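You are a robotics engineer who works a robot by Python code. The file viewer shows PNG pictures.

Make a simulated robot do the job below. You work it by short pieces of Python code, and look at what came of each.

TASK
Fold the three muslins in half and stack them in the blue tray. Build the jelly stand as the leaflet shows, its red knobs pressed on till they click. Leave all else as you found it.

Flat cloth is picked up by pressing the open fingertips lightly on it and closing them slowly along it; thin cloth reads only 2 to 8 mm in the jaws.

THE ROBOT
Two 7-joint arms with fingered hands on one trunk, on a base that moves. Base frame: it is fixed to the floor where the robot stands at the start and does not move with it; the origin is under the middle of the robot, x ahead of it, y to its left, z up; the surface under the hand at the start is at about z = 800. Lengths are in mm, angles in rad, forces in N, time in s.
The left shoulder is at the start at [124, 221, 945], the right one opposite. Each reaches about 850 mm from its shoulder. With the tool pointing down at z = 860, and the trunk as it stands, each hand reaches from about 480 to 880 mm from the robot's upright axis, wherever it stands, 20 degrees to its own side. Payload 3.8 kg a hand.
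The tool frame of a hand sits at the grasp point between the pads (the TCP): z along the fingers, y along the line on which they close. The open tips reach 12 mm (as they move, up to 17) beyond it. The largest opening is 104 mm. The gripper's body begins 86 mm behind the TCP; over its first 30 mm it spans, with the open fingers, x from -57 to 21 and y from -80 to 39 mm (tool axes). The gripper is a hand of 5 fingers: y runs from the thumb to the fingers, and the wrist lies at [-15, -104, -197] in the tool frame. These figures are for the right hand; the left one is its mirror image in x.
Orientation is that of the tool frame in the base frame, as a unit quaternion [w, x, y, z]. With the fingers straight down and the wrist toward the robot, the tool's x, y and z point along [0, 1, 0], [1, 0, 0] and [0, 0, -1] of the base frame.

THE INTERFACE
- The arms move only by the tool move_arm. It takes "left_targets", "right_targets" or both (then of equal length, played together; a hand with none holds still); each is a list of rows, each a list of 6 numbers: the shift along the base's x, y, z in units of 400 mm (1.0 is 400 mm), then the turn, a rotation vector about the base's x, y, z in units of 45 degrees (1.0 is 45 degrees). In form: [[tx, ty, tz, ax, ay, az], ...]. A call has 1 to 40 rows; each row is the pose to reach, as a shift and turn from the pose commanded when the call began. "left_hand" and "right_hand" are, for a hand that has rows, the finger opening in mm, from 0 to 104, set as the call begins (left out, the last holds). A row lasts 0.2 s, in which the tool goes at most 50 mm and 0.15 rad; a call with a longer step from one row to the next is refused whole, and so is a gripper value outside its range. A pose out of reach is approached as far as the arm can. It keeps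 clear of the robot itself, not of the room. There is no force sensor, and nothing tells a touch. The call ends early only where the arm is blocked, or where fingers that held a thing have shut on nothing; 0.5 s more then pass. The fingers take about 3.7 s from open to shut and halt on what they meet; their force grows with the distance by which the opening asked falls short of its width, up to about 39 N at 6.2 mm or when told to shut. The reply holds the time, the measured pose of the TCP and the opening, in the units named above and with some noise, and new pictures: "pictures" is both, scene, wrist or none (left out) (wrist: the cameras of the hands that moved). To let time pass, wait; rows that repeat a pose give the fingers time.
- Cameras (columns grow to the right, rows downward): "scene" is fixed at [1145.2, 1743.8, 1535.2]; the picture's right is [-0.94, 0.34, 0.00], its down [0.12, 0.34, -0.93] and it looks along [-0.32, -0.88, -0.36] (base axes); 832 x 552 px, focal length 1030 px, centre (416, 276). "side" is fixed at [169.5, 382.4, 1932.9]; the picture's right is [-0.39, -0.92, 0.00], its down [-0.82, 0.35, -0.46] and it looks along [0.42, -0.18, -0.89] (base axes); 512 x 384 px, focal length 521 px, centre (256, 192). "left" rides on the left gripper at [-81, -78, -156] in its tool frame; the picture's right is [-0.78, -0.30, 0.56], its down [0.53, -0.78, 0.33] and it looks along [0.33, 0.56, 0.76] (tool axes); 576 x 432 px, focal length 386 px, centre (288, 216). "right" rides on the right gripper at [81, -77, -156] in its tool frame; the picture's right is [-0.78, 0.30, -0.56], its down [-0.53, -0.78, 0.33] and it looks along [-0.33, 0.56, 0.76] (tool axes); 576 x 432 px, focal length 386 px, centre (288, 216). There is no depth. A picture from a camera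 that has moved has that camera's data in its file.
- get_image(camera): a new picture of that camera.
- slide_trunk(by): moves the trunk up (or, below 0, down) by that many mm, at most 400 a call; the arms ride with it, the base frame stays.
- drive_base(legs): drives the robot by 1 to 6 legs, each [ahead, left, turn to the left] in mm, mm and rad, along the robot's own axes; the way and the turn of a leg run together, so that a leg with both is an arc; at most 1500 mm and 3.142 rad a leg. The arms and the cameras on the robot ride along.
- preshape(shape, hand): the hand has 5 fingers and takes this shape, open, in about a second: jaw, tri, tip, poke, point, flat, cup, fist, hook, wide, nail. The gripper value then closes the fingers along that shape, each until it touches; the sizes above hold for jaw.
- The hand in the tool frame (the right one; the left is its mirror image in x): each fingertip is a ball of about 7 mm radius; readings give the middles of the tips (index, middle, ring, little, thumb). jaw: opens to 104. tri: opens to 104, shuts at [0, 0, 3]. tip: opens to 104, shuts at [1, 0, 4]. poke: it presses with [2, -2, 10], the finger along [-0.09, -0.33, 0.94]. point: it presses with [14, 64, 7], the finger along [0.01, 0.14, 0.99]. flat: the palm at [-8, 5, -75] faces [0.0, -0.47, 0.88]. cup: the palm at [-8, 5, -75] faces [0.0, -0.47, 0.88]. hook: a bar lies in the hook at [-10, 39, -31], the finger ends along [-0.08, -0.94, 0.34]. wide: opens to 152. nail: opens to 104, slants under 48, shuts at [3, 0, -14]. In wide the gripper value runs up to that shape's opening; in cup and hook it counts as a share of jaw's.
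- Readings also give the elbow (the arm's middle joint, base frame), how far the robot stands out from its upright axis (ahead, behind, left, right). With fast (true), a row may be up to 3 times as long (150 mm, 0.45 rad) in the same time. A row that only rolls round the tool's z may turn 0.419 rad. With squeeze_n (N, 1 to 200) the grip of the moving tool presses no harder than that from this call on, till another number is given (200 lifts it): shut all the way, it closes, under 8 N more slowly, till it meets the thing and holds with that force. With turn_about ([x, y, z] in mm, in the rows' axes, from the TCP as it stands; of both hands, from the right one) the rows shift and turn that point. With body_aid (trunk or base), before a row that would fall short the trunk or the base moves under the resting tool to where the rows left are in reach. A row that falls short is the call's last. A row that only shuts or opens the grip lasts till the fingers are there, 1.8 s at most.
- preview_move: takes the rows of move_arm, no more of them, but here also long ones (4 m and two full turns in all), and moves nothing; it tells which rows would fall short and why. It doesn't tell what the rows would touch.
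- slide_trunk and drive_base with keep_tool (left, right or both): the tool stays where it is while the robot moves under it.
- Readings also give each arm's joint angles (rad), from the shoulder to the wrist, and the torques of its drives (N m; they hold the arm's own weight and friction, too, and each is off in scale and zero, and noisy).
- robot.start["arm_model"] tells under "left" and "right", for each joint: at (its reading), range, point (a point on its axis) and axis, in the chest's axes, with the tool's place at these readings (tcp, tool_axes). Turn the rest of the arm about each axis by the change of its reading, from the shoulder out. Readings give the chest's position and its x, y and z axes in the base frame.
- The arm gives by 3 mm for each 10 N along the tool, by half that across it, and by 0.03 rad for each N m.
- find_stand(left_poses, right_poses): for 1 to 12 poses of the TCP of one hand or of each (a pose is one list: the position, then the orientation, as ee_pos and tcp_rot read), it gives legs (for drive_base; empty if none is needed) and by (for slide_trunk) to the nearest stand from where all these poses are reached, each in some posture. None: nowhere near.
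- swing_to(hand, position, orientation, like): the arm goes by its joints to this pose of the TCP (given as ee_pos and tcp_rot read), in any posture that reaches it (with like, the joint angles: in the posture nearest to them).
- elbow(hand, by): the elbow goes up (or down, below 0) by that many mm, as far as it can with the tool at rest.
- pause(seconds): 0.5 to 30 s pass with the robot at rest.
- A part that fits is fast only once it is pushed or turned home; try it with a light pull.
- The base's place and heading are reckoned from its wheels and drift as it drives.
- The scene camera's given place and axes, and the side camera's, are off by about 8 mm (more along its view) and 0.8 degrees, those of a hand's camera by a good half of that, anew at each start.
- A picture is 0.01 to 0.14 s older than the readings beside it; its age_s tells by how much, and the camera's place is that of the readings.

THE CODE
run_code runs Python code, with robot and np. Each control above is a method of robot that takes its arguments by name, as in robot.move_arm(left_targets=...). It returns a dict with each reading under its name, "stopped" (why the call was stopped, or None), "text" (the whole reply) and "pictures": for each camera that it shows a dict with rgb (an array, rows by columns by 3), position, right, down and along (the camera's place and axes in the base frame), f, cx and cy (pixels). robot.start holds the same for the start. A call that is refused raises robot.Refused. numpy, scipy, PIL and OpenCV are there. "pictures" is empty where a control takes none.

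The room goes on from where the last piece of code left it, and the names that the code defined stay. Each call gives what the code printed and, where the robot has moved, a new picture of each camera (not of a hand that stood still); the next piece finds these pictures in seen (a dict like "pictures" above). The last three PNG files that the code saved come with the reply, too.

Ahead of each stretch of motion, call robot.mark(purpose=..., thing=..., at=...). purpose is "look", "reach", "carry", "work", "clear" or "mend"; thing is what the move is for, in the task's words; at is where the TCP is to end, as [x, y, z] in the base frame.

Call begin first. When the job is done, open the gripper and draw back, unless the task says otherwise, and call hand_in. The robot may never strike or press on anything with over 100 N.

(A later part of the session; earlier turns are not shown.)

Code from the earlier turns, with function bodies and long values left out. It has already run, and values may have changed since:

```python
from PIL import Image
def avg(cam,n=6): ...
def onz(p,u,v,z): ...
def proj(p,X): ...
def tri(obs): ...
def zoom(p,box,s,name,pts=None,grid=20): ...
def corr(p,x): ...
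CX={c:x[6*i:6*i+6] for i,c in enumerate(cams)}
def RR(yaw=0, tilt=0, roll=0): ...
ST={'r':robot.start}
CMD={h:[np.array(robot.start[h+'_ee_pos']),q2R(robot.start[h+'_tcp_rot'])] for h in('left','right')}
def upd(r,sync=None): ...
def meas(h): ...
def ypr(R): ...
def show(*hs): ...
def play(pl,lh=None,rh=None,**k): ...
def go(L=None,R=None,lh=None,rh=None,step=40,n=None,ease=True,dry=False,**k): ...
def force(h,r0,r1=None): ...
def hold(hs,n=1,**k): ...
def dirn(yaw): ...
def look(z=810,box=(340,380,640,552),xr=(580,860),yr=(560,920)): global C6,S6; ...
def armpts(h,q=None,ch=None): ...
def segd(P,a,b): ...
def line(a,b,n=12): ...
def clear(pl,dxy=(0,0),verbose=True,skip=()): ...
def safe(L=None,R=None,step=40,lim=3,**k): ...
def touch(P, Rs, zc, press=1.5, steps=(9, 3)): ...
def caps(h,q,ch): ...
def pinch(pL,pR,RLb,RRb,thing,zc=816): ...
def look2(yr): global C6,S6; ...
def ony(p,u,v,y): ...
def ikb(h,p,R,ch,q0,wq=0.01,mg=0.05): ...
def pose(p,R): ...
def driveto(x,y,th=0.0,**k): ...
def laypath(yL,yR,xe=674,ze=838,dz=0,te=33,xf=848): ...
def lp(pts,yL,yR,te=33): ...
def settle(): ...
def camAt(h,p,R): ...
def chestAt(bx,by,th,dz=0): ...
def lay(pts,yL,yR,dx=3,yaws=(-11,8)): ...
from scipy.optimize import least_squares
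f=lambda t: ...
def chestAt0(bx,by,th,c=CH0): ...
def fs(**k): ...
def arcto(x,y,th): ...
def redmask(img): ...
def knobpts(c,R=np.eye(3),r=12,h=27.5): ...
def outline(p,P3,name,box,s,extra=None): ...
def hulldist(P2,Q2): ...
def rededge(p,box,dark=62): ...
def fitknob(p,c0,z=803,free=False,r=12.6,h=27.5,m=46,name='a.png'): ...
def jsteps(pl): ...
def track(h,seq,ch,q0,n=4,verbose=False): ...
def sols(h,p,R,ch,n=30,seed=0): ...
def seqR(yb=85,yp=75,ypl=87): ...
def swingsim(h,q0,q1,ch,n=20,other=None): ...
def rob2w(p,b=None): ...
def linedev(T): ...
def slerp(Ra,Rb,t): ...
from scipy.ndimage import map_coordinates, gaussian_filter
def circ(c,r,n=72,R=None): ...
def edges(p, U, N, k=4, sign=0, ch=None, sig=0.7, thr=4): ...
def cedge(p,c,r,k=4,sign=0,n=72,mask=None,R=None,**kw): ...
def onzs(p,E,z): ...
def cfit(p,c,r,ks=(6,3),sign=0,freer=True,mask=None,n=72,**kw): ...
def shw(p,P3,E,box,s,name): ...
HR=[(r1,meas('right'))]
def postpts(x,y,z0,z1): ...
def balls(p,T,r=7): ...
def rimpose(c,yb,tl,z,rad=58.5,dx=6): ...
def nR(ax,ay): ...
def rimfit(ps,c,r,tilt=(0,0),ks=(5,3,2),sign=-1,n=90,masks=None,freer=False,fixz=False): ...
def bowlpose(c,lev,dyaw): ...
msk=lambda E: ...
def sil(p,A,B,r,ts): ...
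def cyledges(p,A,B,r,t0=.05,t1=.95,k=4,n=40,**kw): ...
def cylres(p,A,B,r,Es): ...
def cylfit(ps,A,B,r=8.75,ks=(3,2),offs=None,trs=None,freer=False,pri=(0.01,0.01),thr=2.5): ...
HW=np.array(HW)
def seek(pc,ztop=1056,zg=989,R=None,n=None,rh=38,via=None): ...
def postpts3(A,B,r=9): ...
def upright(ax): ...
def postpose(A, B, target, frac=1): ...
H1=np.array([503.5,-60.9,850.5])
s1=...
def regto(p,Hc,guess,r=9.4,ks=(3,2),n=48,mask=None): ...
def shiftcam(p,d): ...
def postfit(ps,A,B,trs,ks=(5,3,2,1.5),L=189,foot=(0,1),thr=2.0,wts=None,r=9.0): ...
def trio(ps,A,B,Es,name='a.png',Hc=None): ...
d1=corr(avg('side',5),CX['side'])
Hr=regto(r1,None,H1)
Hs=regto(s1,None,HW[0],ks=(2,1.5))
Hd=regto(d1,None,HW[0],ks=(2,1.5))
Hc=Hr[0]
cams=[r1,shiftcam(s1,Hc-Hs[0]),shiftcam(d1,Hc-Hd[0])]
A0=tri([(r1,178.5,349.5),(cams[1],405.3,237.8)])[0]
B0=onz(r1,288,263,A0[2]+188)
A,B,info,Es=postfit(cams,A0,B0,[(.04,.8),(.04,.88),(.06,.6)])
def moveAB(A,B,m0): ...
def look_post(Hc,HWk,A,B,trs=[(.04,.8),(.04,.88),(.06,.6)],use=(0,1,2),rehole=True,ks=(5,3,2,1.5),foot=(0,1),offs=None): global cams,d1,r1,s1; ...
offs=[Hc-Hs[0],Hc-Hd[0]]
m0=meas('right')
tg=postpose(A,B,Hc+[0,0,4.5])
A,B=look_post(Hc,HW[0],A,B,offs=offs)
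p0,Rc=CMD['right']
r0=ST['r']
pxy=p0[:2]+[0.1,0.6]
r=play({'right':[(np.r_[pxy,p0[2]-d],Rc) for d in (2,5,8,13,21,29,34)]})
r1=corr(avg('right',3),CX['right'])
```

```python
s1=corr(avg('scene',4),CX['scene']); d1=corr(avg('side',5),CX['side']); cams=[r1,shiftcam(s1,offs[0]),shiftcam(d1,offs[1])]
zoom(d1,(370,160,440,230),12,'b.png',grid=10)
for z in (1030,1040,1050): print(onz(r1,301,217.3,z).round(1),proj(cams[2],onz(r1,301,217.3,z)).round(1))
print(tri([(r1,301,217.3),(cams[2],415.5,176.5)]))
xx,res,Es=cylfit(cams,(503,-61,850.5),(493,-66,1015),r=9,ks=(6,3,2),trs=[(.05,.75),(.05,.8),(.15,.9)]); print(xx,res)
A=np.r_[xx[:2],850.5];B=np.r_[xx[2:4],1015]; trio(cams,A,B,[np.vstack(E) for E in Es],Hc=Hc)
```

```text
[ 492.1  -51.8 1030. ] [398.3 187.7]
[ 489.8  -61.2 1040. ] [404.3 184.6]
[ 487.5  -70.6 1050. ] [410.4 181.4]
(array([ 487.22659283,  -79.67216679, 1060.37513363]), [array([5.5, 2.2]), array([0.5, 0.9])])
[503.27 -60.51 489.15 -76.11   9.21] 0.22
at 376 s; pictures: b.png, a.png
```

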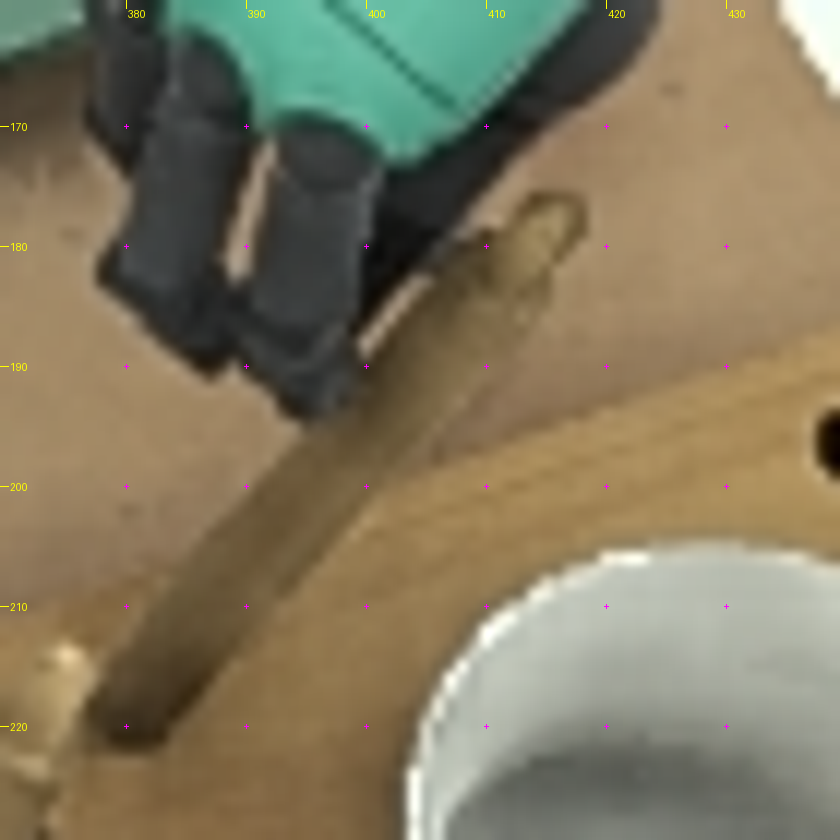

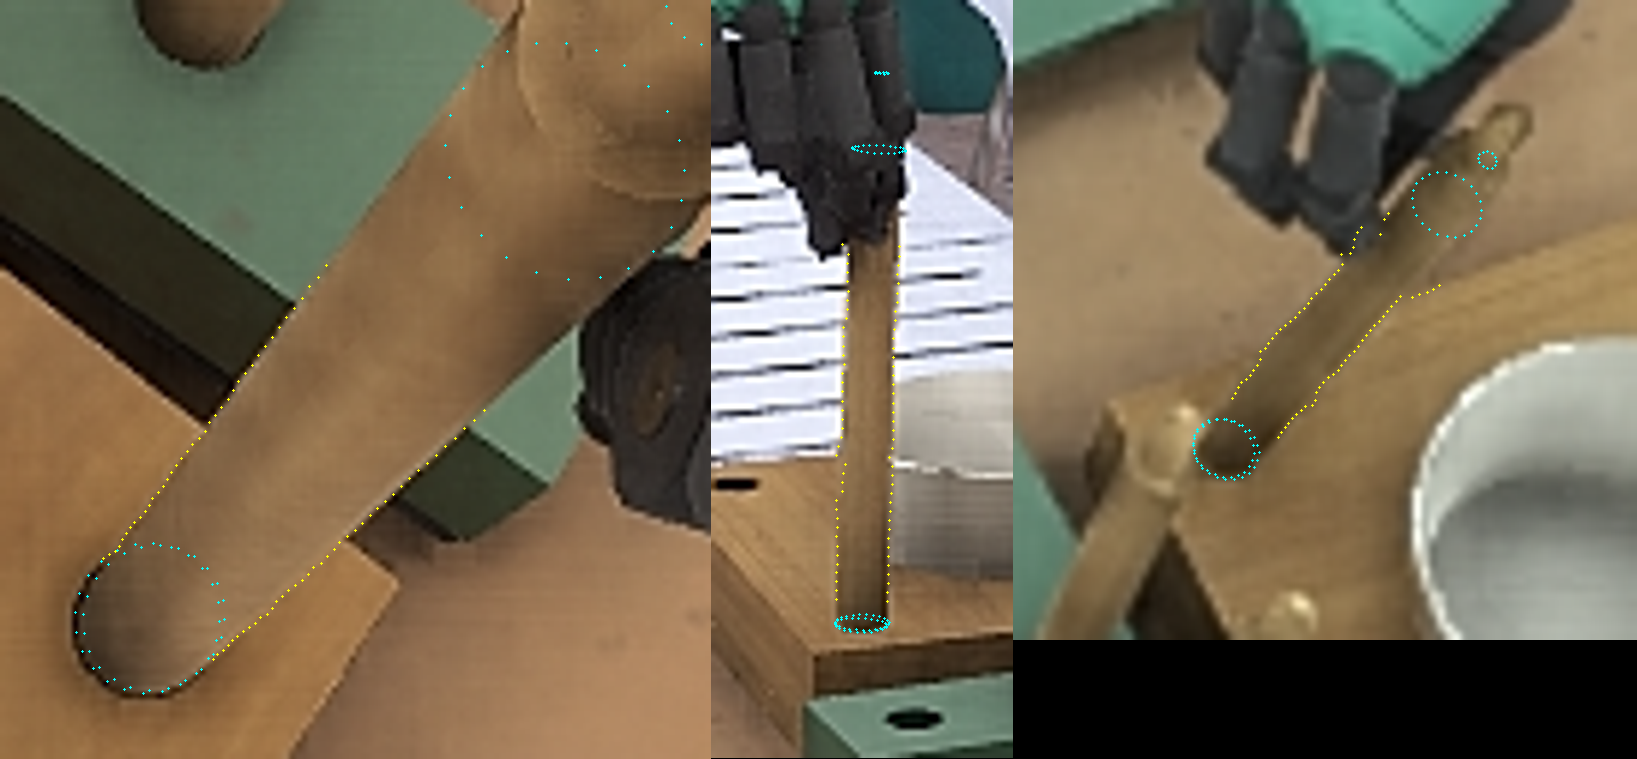

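```python
robot.mark(purpose='mend',thing='first post of the jelly stand',at=[489,-76,1018])
p0,Rc=CMD['right']
r=go(R=[(p0+[9,2,8],Rc)],n=2); print(r['stopped'])
r=upd(robot.preshape(shape='tip',hand='right')); print(r['right_fingertips'],r['right_finger_gap'])
r1=corr(avg('right',4),CX['right']); s1=corr(avg('scene',4),CX['scene']); d1=corr(avg('side',5),CX['side']); cams=[r1,shiftcam(s1,offs[0]),shiftcam(d1,offs[1])]
xx,res,Es=cylfit(cams,(503.3,-60.5,850.5),(489.2,-76.1,1015),r=9.1,ks=(4,3,2),trs=[(.05,.95),(.05,.8),(.15,.6)]); print(xx,res)
A=np.r_[xx[:2],850.5];B=np.r_[xx[2:4],1015]; ax=(B-A)/np.linalg.norm(B-A); trio(cams,A,A+183*ax,[np.vstack(E) for E in Es],Hc=Hc)
```

```text
STOPPED stopped in row 1 (right hand): the held thing left the tool; the commanded pose is now the measured one
right short by [-9.  -2.  -7.2]
stopped in row 1 (right hand): the held thing left the tool; the commanded pose is now the measured one
[[2.1, 56.7, 2.8], [-8.6, -5.6, -43.9], [-25.7, -7.2, -55.4], [-35.6, -8.3, -62.0], [-0.5, -53.8, 3.6]] 92.4
[503.4  -60.16 489.32 -76.09   9.18] 0.18
at 378 s; pictures: scene, right, side, a.png
```

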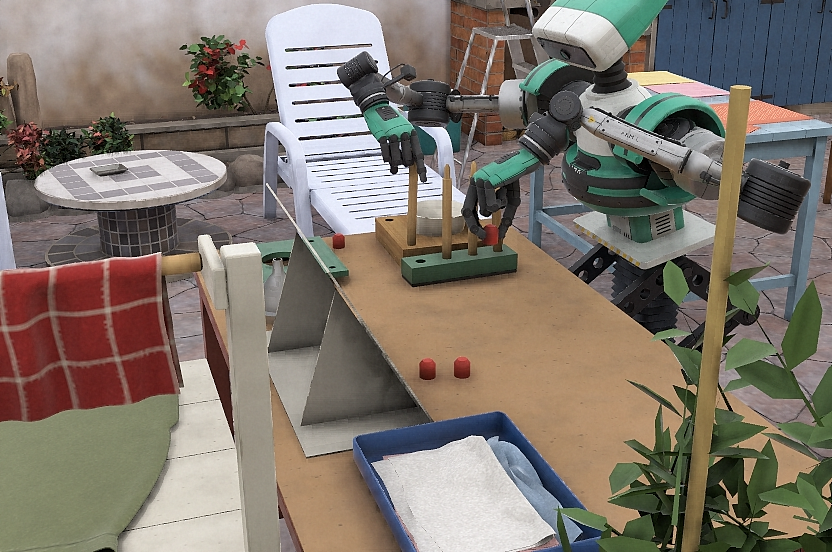

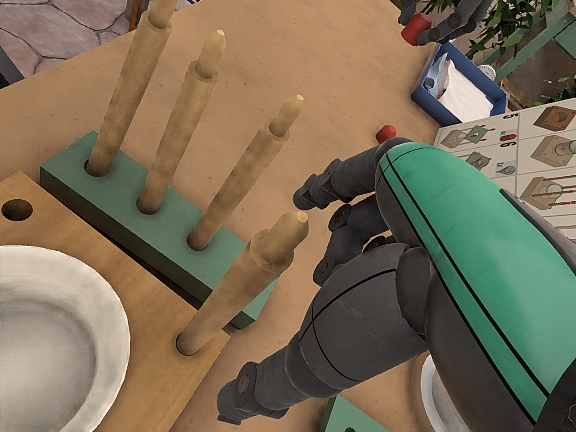

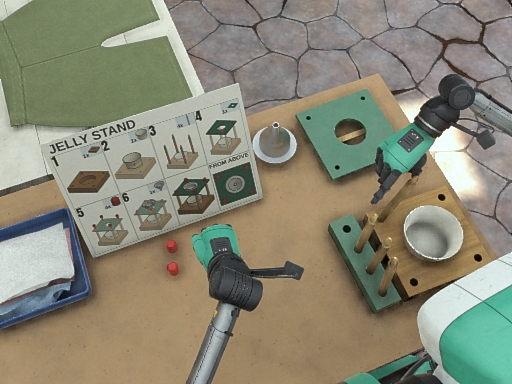

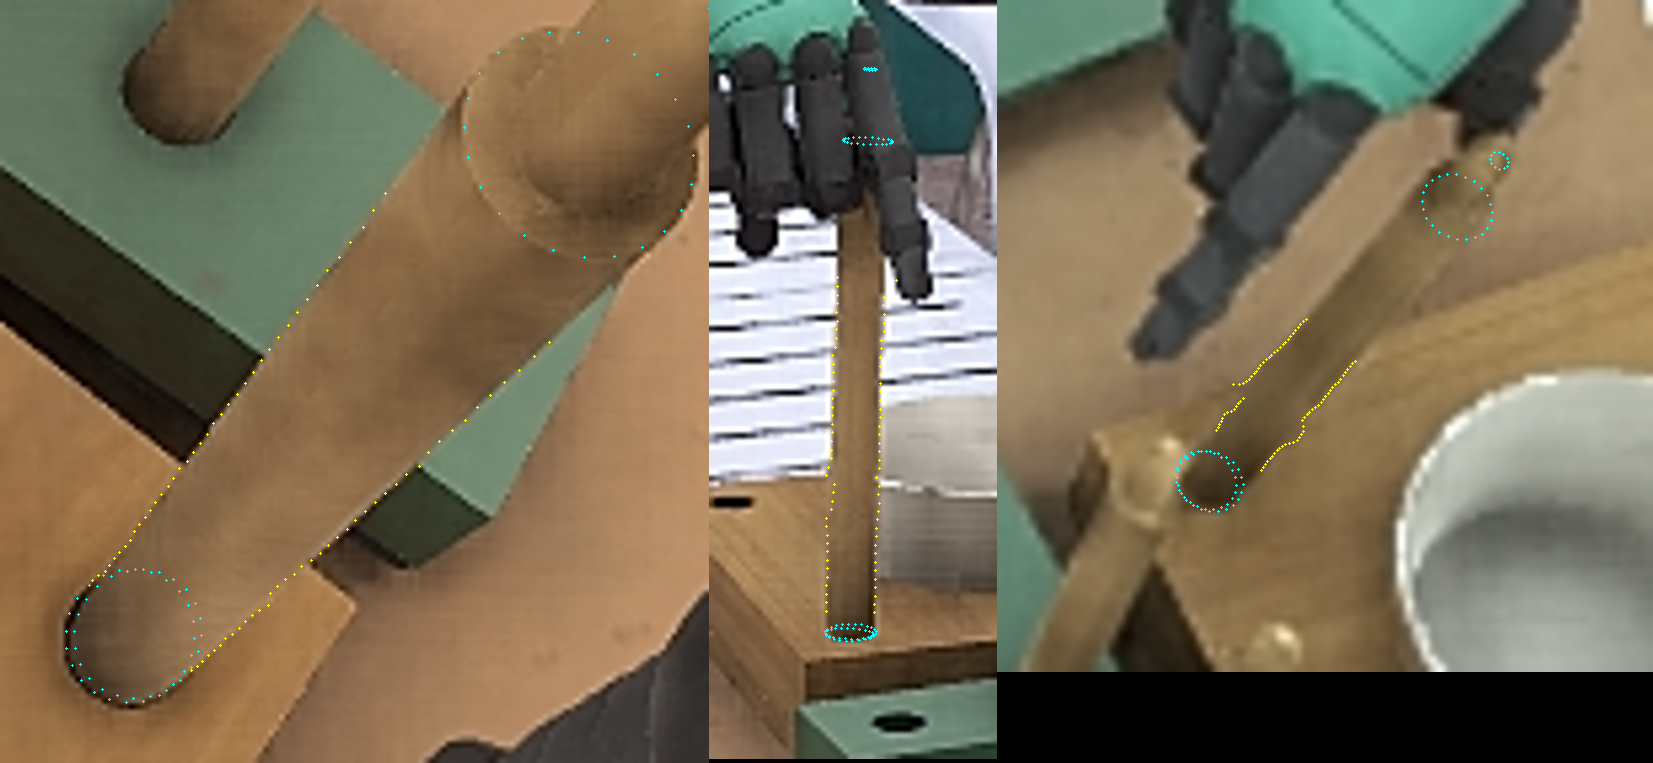

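```python
def tippose(P,ax,yaw=100,dx=.7):
    Q=upright(ax).T; R=Q@RR(yaw); return (np.array(P,float)-R@[dx,0,3.5],R)
G=A+174*ax; tg=tippose(G,ax); print(tg[0],ypr(tg[1]))
p0,Rc=CMD['right']
Rr=[(p0+[-2,-3,22],slerp(Rc,tg[1],.3)),(tg[0]+[5,1,2],slerp(Rc,tg[1],.8)),tg]
robot.mark(purpose='mend',thing='first post of the jelly stand',at=list(tg[0]))
r=go(R=Rr,n=10,rh=32); print(r['stopped'],r['right_fingertips']); show('right')
r1=corr(avg('right',4),CX['right']); s1=corr(avg('scene',4),CX['scene']); d1=corr(avg('side',5),CX['side']); cams=[r1,shiftcam(s1,offs[0]),shiftcam(d1,offs[1])]
xx,res,Es=cylfit(cams,A,B,r=9.15,ks=(4,3,2),trs=[(.05,.95),(.05,.8),(.15,.6)]); print(xx,res)
A=np.r_[xx[:2],850.5];B=np.r_[xx[2:4],1015]; ax=(B-A)/np.linalg.norm(B-A); p0,R=meas('right'); print('post in tool',((A+174*ax-p0)@R).round(1))
T=np.array(r['right_fingertips'])@R.T+p0
shw(r1,postpts3(A,A+183*ax)+balls(r1,T[[0,1,4]]),np.vstack(Es[0]),(140,170,400,400),4,'a.png');
```

```text
[ 489.0189895   -77.08894972 1026.60603964] [100.2   4.6  -5.8]
None [[-0.4, 22.9, 4.7], [-8.5, -3.9, -47.1], [-25.5, -6.8, -54.7], [-36.6, -8.0, -62.5], [0.0, -24.2, 2.8]]
right [ 489.2  -76.8 1026.4] ypr [100.2   4.8  -5.8] gap 32.1 dev [ 0.2  0.3 -0.2] q [1.651, 0.92, -0.967, 1.887, 2.068, -1.452, -0.737] tq [12.25, 0.86, 6.98, -0.55, 0.47, 0.49, -0.26] elbow [315.0, -416.1, 1060.1]
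base [39.7, 20.1, 0.001] chest [78.0, 21.6, 1081.5] t 380.1
[503.44 -60.53 489.98 -76.01   9.14] 0.16
post in tool [ 0.2 -0.3  3.2]
at 380 s; pictures: scene, right, side, a.png
```

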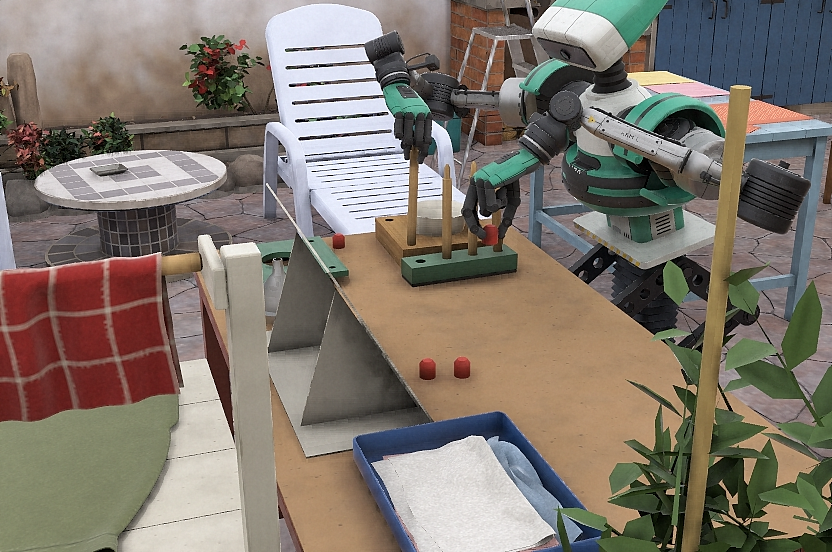

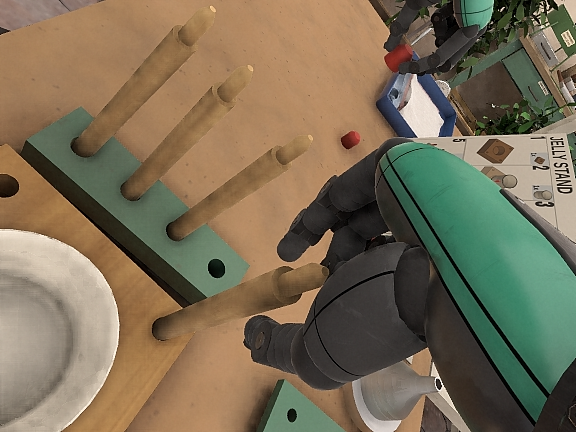

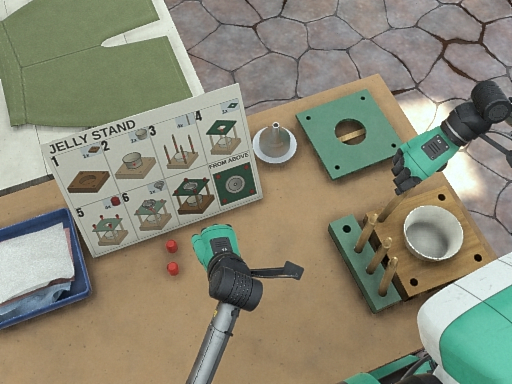

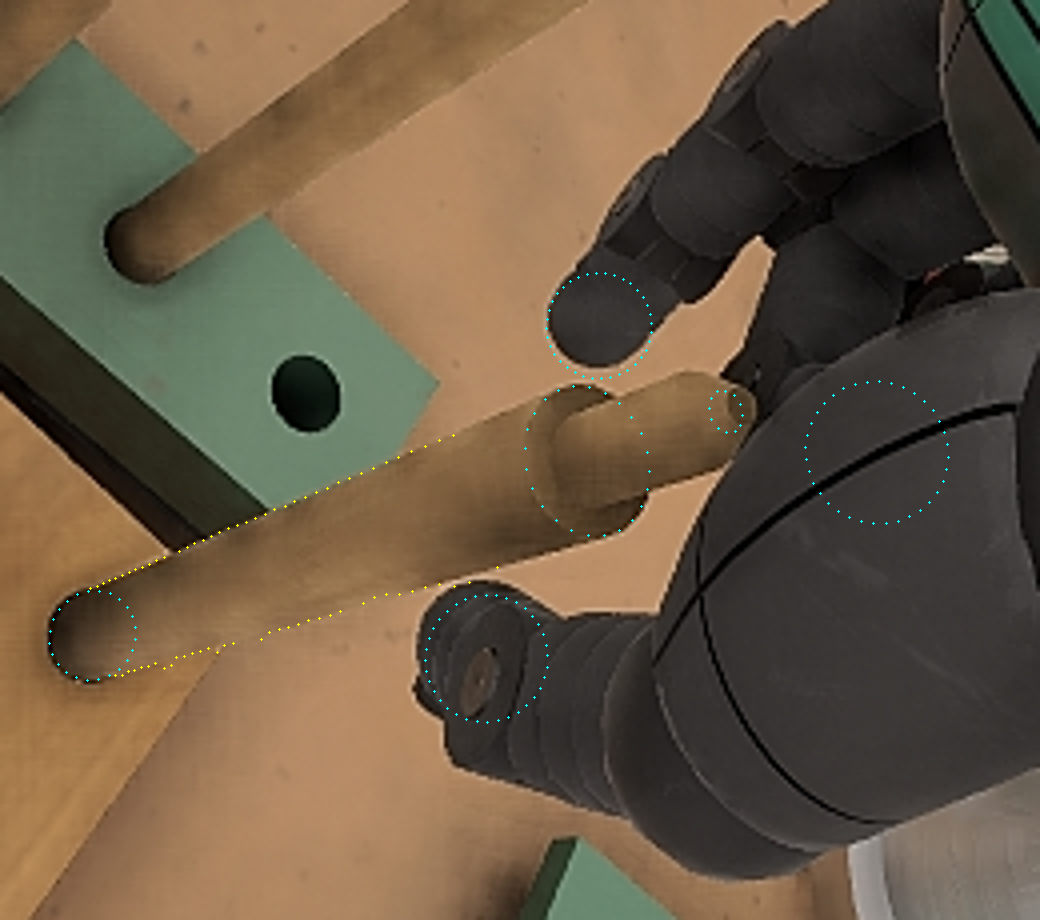

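```python
r=hold(['right'],1,rh=0,squeeze_n=10); print(r['stopped'],r['right_finger_gap'],r['right_fingertips'])
if r['right_finger_gap']>10:
    A3=A-3*ax; m0=meas('right'); r0=ST['r']
    Rr=[postpose(A3,B,A3,.5),postpose(A3,B,A3,1)]
    r=go(R=Rr,n=4); print(r['stopped'],r['right_finger_gap'],r['right_fingertips'],force('right',r0)); show('right')
    r1=corr(avg('right',4),CX['right']); s1=corr(avg('scene',4),CX['scene']); d1=corr(avg('side',5),CX['side']); cams=[r1,shiftcam(s1,offs[0]),shiftcam(d1,offs[1])]
    xx,res,Es=cylfit(cams,A,A+[0,0,164.5],r=9.15,ks=(4,3,2),trs=[(.05,.85),(.05,.9),(.15,.6)]); print(xx,res)
    A=np.r_[xx[:2],850.5];B=np.r_[xx[2:4],1015]; ax=(B-A)/np.linalg.norm(B-A); trio(cams,A,A+183*ax,[np.vstack(E) for E in Es],Hc=Hc)
```

```text
None 12.0 [[1.4, 11.0, 3.7], [-9.3, -3.0, -52.7], [-24.0, -7.0, -62.0], [-35.3, -8.3, -67.1], [-0.4, -17.6, 2.5]]
None 12.2 [[1.4, 11.0, 3.7], [-7.4, -3.5, -58.0], [-24.7, -3.9, -66.4], [-37.3, -5.8, -71.2], [-0.4, -17.6, 2.5]] [ 0.5 -0.8 -2.1]
right [ 503.9  -60.3 1027.6] ypr [100.1   0.3  -0.3] gap 12.2 dev [-0.  -0.2 -0.2] q [1.726, 0.766, -1.031, 1.737, 2.033, -1.562, -0.674] tq [13.37, 0.41, 7.88, 0.32, 0.48, 0.68, -0.23] elbow [347.0, -383.0, 1070.0]
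base [39.7, 20.1, 0.001] chest [78.0, 21.6, 1081.4] t 383.5
[502.93 -60.79 502.27 -60.63   9.06] 0.14
at 384 s; pictures: scene, right, side, a.png
```

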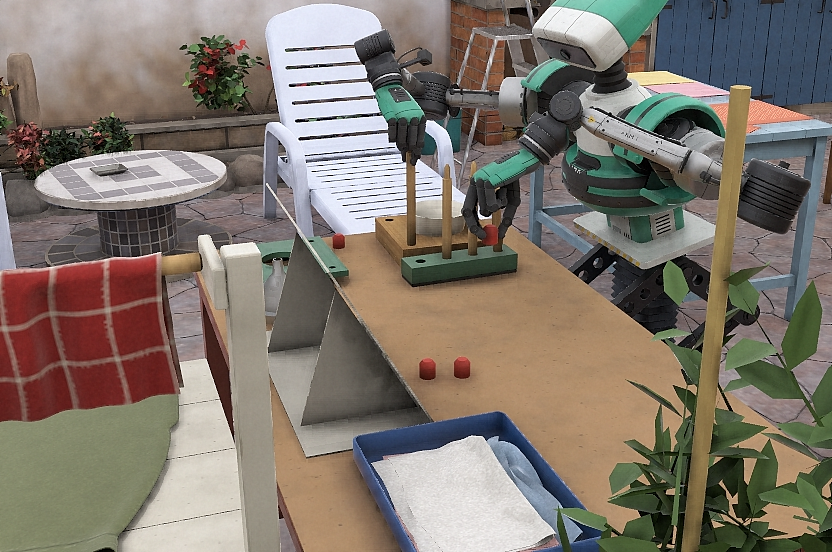

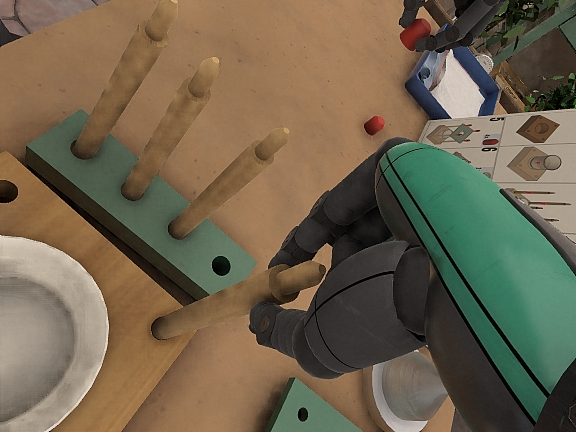

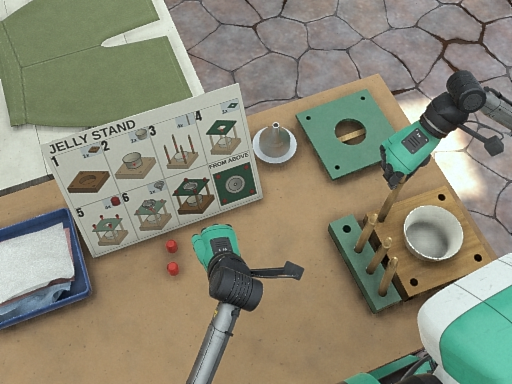

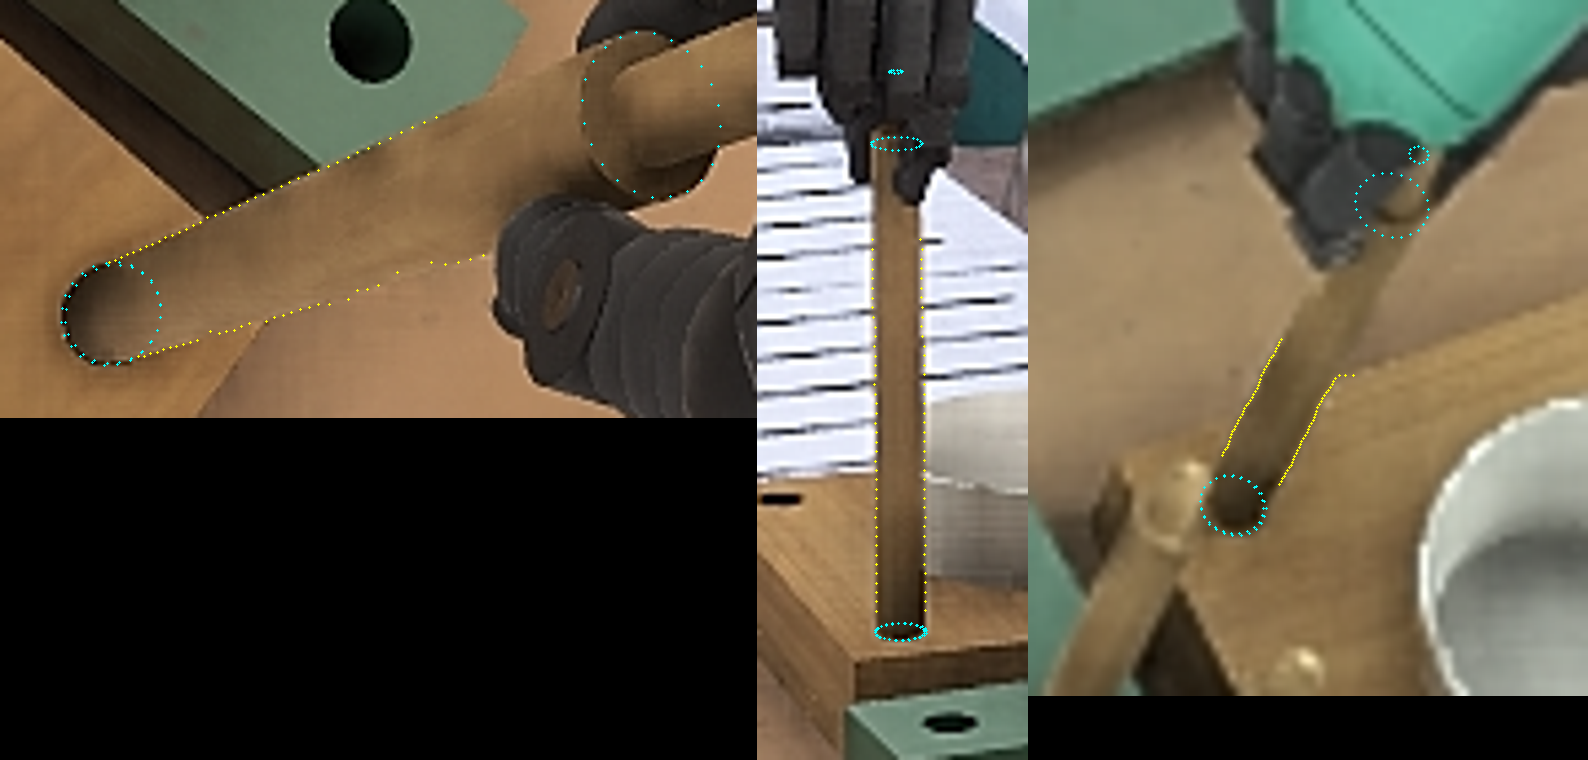

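```python
def slip(a,b,box=(278,250,335,300)):
    import cv2
    x0,y0,x1,y1=box; f=lambda p:(p['rgb'].astype(np.float32)@np.array([1,0,-1],np.float32))
    m=14; t=f(a)[y0:y1,x0:x1]; w=f(b)[y0-m:y1+m,x0-m:x1+m]; c=cv2.matchTemplate(w,t,cv2.TM_CCOEFF_NORMED); j,i=np.unravel_index(c.argmax(),c.shape); return int(i-m),int(j-m),round(float(c.max()),2)
def lower(ds):
    p0,Rc=CMD['right']; r0=ST['r']; a=robot.get_image(camera='right')['pictures']['right']
    r=play({'right':[(p0-[0,0,d],Rc) for d in ds]}); b=robot.get_image(camera='right')['pictures']['right']
    s=slip(a,b); dv=meas('right')[0]-CMD['right'][0]
    print(r['stopped'],'z',meas('right')[0][2],'dev',dv.round(1),'gap',r['right_finger_gap'],'F',force('right',r0),'slip',s,r['right_fingertips'][0],r['right_fingertips'][4]); return s,dv
robot.mark(purpose='work',thing='first post of the jelly stand',at=[503.9,-60.1,998])
s,dv=lower((2,5,9))
if abs(s[0])<=1 and dv[2]<1.2: s,dv=lower((4,10,15,19))
```

```text
None z 1018.5 dev [ 0.6  0.4 -0.3] gap 10.3 F [-0.1  0.9  0.8] slip (-1, 11, 0.46) [2.2, 3.2, 0.4] [0.3, -8.9, 1.3]
STOPPED stopped in row 2 (right hand): the held thing left the tool; the commanded pose is now the measured one
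right short by [-0.2 -0.3 12.1]
stopped in row 2 (right hand): the held thing left the tool; the commanded pose is now the measured one z 1011.9 dev [0. 0. 0.] gap 0.0 F [ 0.4 -0.3  0. ] slip (-3, 3, 0.51) [1.9, 3.9, 4.3] [0.7, -7.2, 3.6]
at 385 s; pictures: scene, right, side
```

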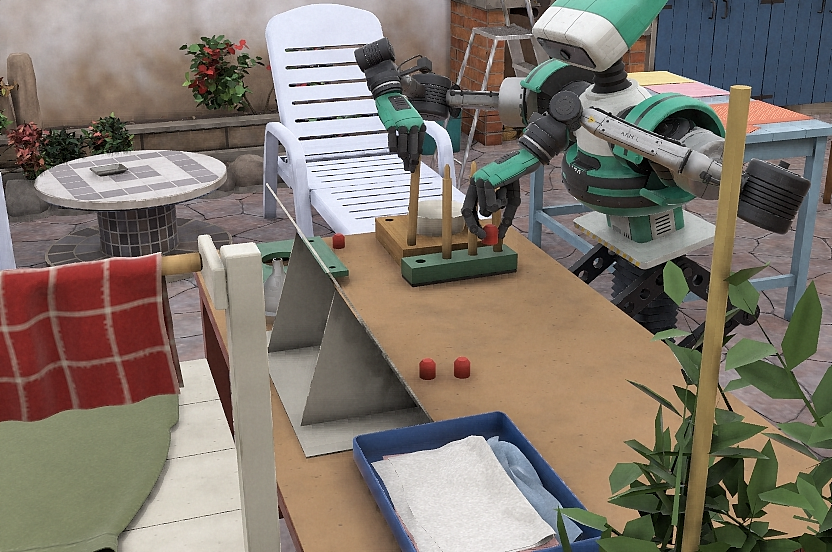

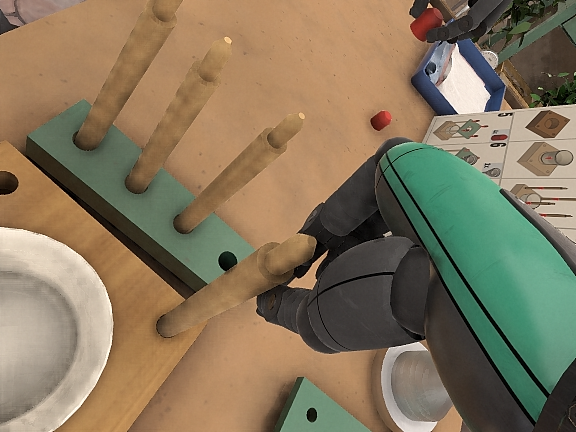

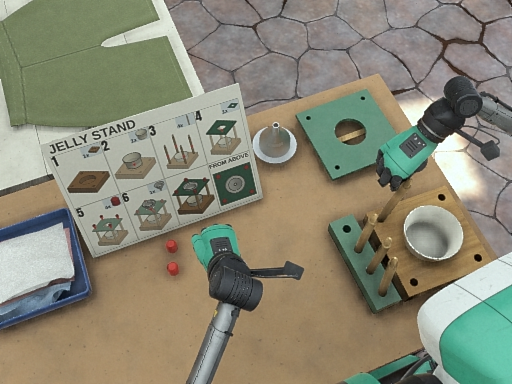

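```python
l1=avg('left',6)
zoom(l1,(130,0,300,140),7,'b.png',grid=0)
zoom(HR[1][0],(470,140,576,230),10,'c.png',grid=0)
r1=corr(avg('right',4),CX['right']); s1=corr(avg('scene',4),CX['scene']); d1=corr(avg('side',5),CX['side']); cams=[r1,shiftcam(s1,offs[0]),shiftcam(d1,offs[1])]
xx,res,Es=cylfit(cams,A,A+[-13,-2,164.5],r=9.1,ks=(6,4,3,2),trs=[(.05,.85),(.05,.9),(.15,.6)]); print(xx,res)
A=np.r_[xx[:2],850.5];B=np.r_[xx[2:4],1015]; ax=(B-A)/np.linalg.norm(B-A); trio(cams,A,A+183*ax,[np.vstack(E) for E in Es],Hc=Hc)
```

```text
[502.18 -61.23 490.4  -61.81   9.1 ] 0.25
at 385 s; pictures: b.png, c.png, a.png
```

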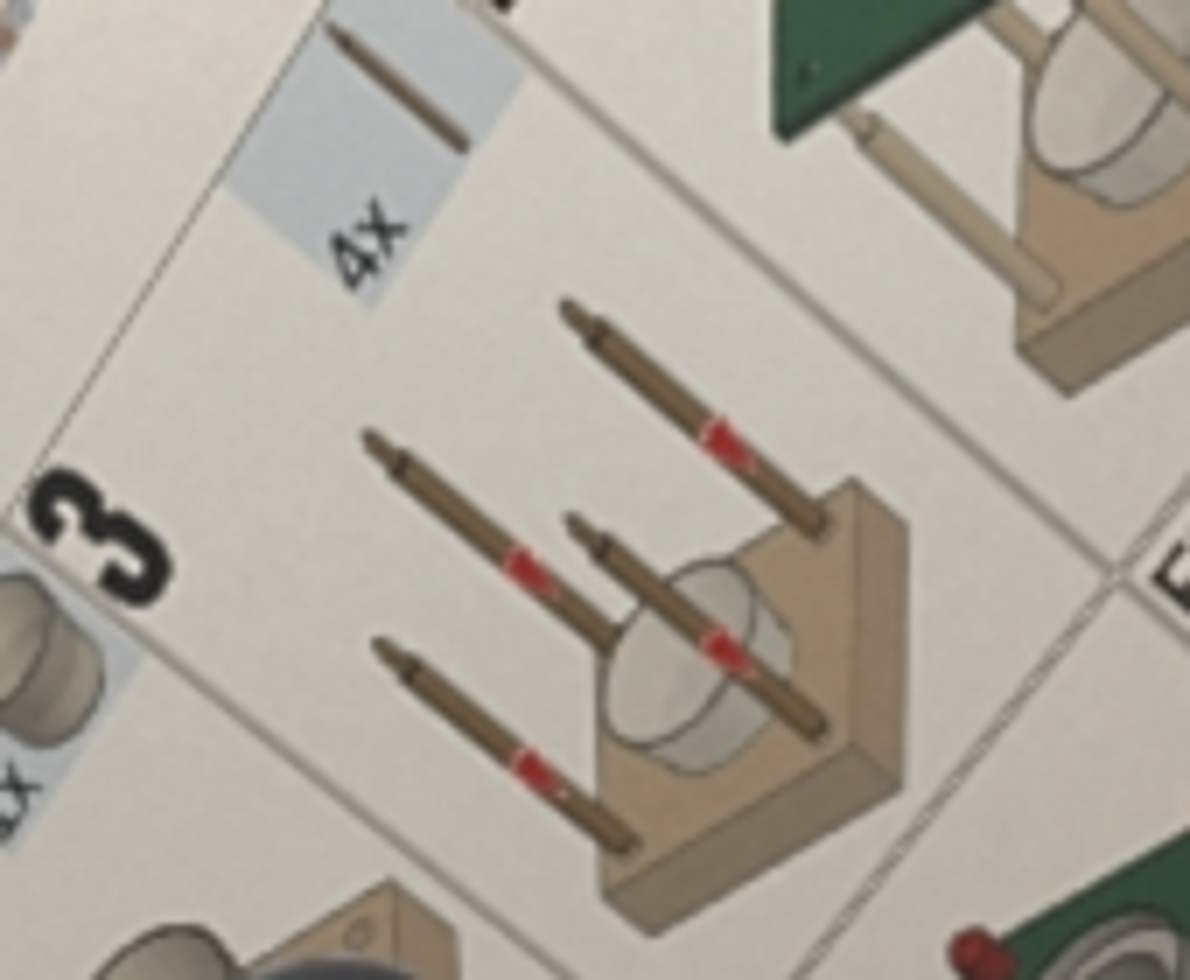

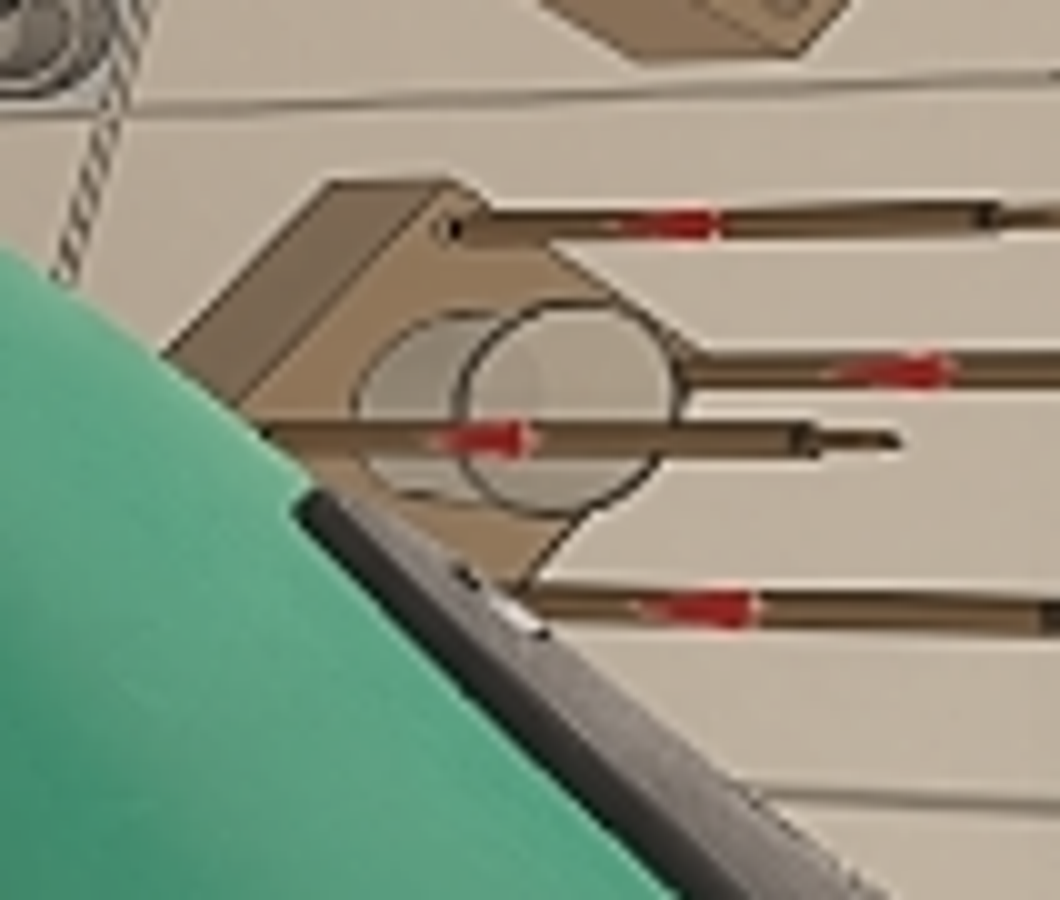

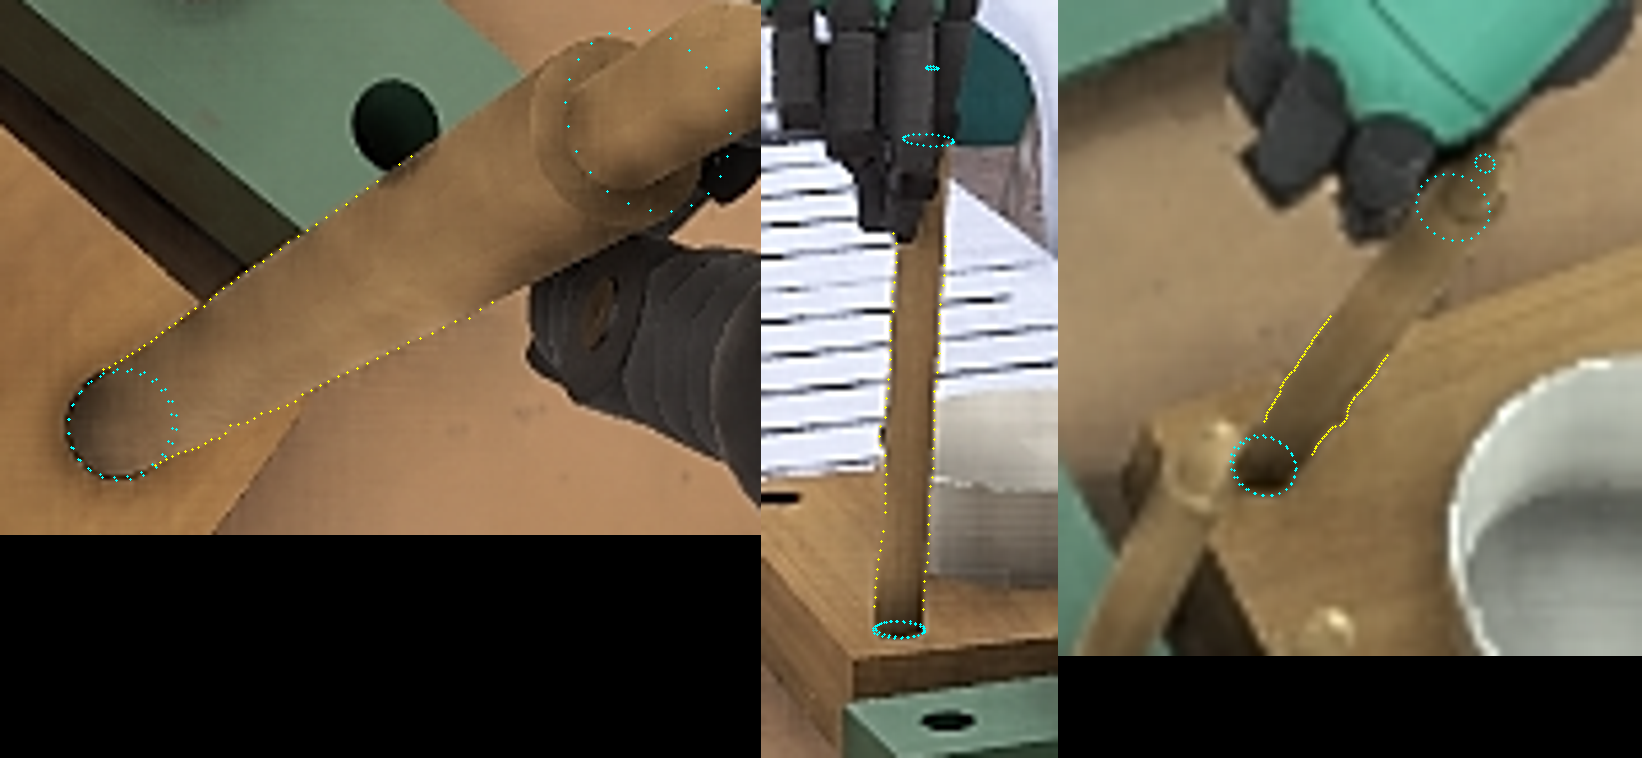

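```python
robot.mark(purpose='mend',thing='first post of the jelly stand',at=list(CMD['right'][0]))
r=hold(['right'],1,rh=34); print(r['stopped'],r['right_finger_gap'],r['right_fingertips'])
def shoulder(p,A,ax,lo=148,hi=188):
    # length of the post above the board, from the outline of its shoulder and tip
    best=[]
    g=p['rgb'].astype(float); gx=np.gradient(gaussian_filter(g,(.7,.7,0)),axis=1); gy=np.gradient(gaussian_filter(g,(.7,.7,0)),axis=0); G=np.sqrt((gx**2+gy**2).mean(2))
    for L in np.arange(lo,hi,.5):
        U=proj(p,circ(A+L*ax,9.05,60,nR(-ax[1],ax[0]))); best.append((np.minimum(map_coordinates(G,[U[:,1],U[:,0]],order=1),8).mean(),L))
    return max(best)[1]
def look_in(A,B,trs=[(.05,.85),(.05,.9),(.15,.6)],use=(0,1,2),name='a.png'):
    global r1,s1,d1,cams
    r1=corr(avg('right',4),CX['right']); s1=corr(avg('scene',4),CX['scene']); d1=corr(avg('side',5),CX['side']); cams=[r1,shiftcam(s1,offs[0]),shiftcam(d1,offs[1])]
    ps=[cams[i] for i in use]
    xx,res,Es=cylfit(ps,A,B,r=9.1,ks=(6,4,3,2),trs=[trs[i] for i in use])
    A=np.r_[xx[:2],A[2]];B=np.r_[xx[2:4],B[2]]; ax=(B-A)/np.linalg.norm(B-A); L=shoulder(r1,A,ax); print(xx,res,'lean',np.degrees(ax[:2]).round(1),'out',L)
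    trio(ps,A,A+L*ax,[np.vstack(E) for E in Es],name,Hc=Hc); return A,B,ax,L
A,B,ax,L=look_in(A,B)
```

```text
None 32.3 [[-0.4, 23.4, 3.7], [-8.1, -2.9, -46.5], [-25.0, -6.9, -55.0], [-36.0, -8.2, -61.9], [-0.7, -24.9, 4.0]]
[502.85 -60.97 488.75 -64.23   9.1 ] 0.23 lean [-4.9 -1.1] out 179.5
at 387 s; pictures: scene, right, side, a.png
```

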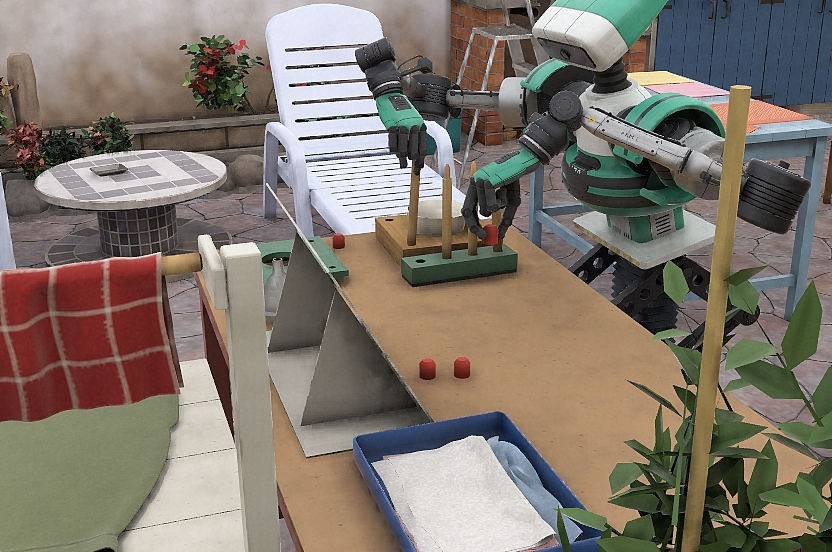

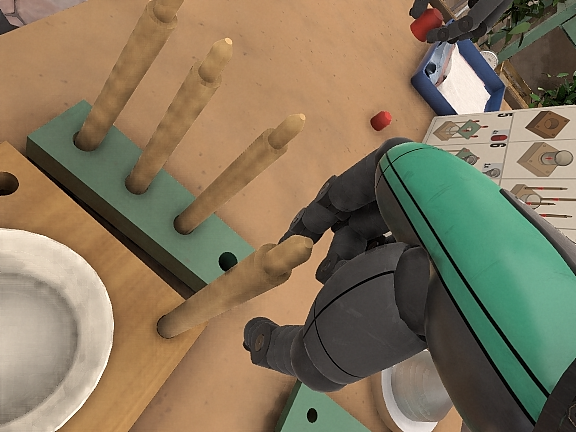

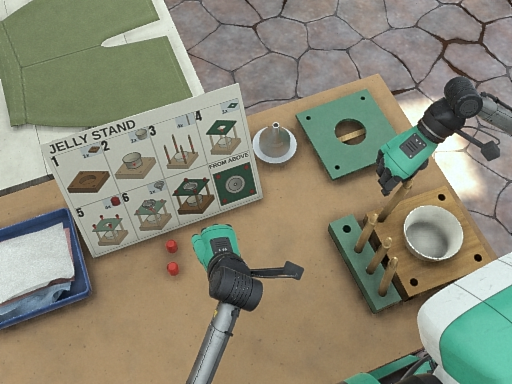

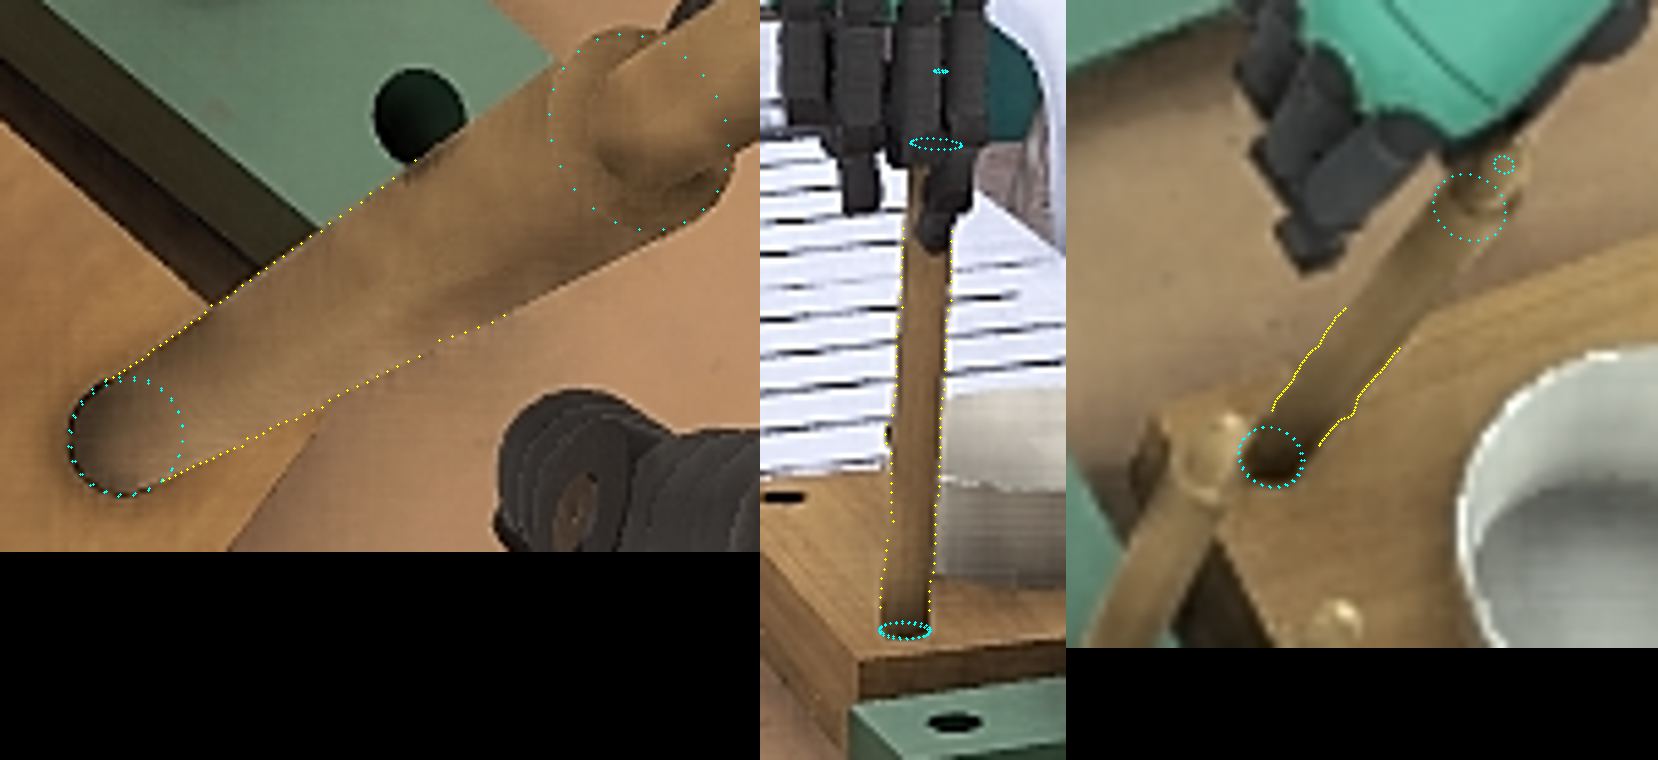

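```python
G=A+(L+7)*ax; tg=tippose(G,ax,dx=.4); print(tg[0],ypr(tg[1]))
p0,Rc=CMD['right']
Rr=[(p0+[-3,-1,20],slerp(Rc,tg[1],.4)),tg]
robot.mark(purpose='mend',thing='first post of the jelly stand',at=list(tg[0]))
r=go(R=Rr,n=5,rh=24); print(r['stopped'],r['right_fingertips']); show('right')
A,B,ax,L=look_in(A,B); p0,R=meas('right'); print('tenon in tool',((A+(L+7)*ax-p0)@R).round(1))
T=np.array(r['right_fingertips'])@R.T+p0
shw(r1,postpts3(A,A+L*ax)+balls(r1,T[[0,4]]),None,(200,200,360,360),6,'b.png');
```

```text
[ 487.01937104  -64.65174922 1039.80397753] [100.    0.3  -5. ]
None [[-0.1, 18.7, 4.3], [-9.3, -3.1, -48.6], [-25.0, -6.9, -55.0], [-36.8, -7.9, -61.2], [0.0, -20.1, 2.4]]
right [ 487.1  -64.4 1040.2] ypr [100.1   0.3  -5. ] gap 25.6 dev [0.1 0.3 0.4] q [1.74, 0.838, -1.004, 1.854, 2.032, -1.517, -0.654] tq [11.78, 1.43, 7.3, -0.29, 0.36, 0.77, -0.22] elbow [332.9, -399.0, 1075.0]
base [39.7, 20.1, 0.001] chest [78.1, 21.7, 1081.4] t 388.0
[503.   -61.09 488.76 -65.9    9.03] 0.21 lean [-4.9 -1.7] out 182.0
tenon in tool [ 0.9 -2.1  1.4]
at 388 s; pictures: scene, right, side, a.png, b.png
```

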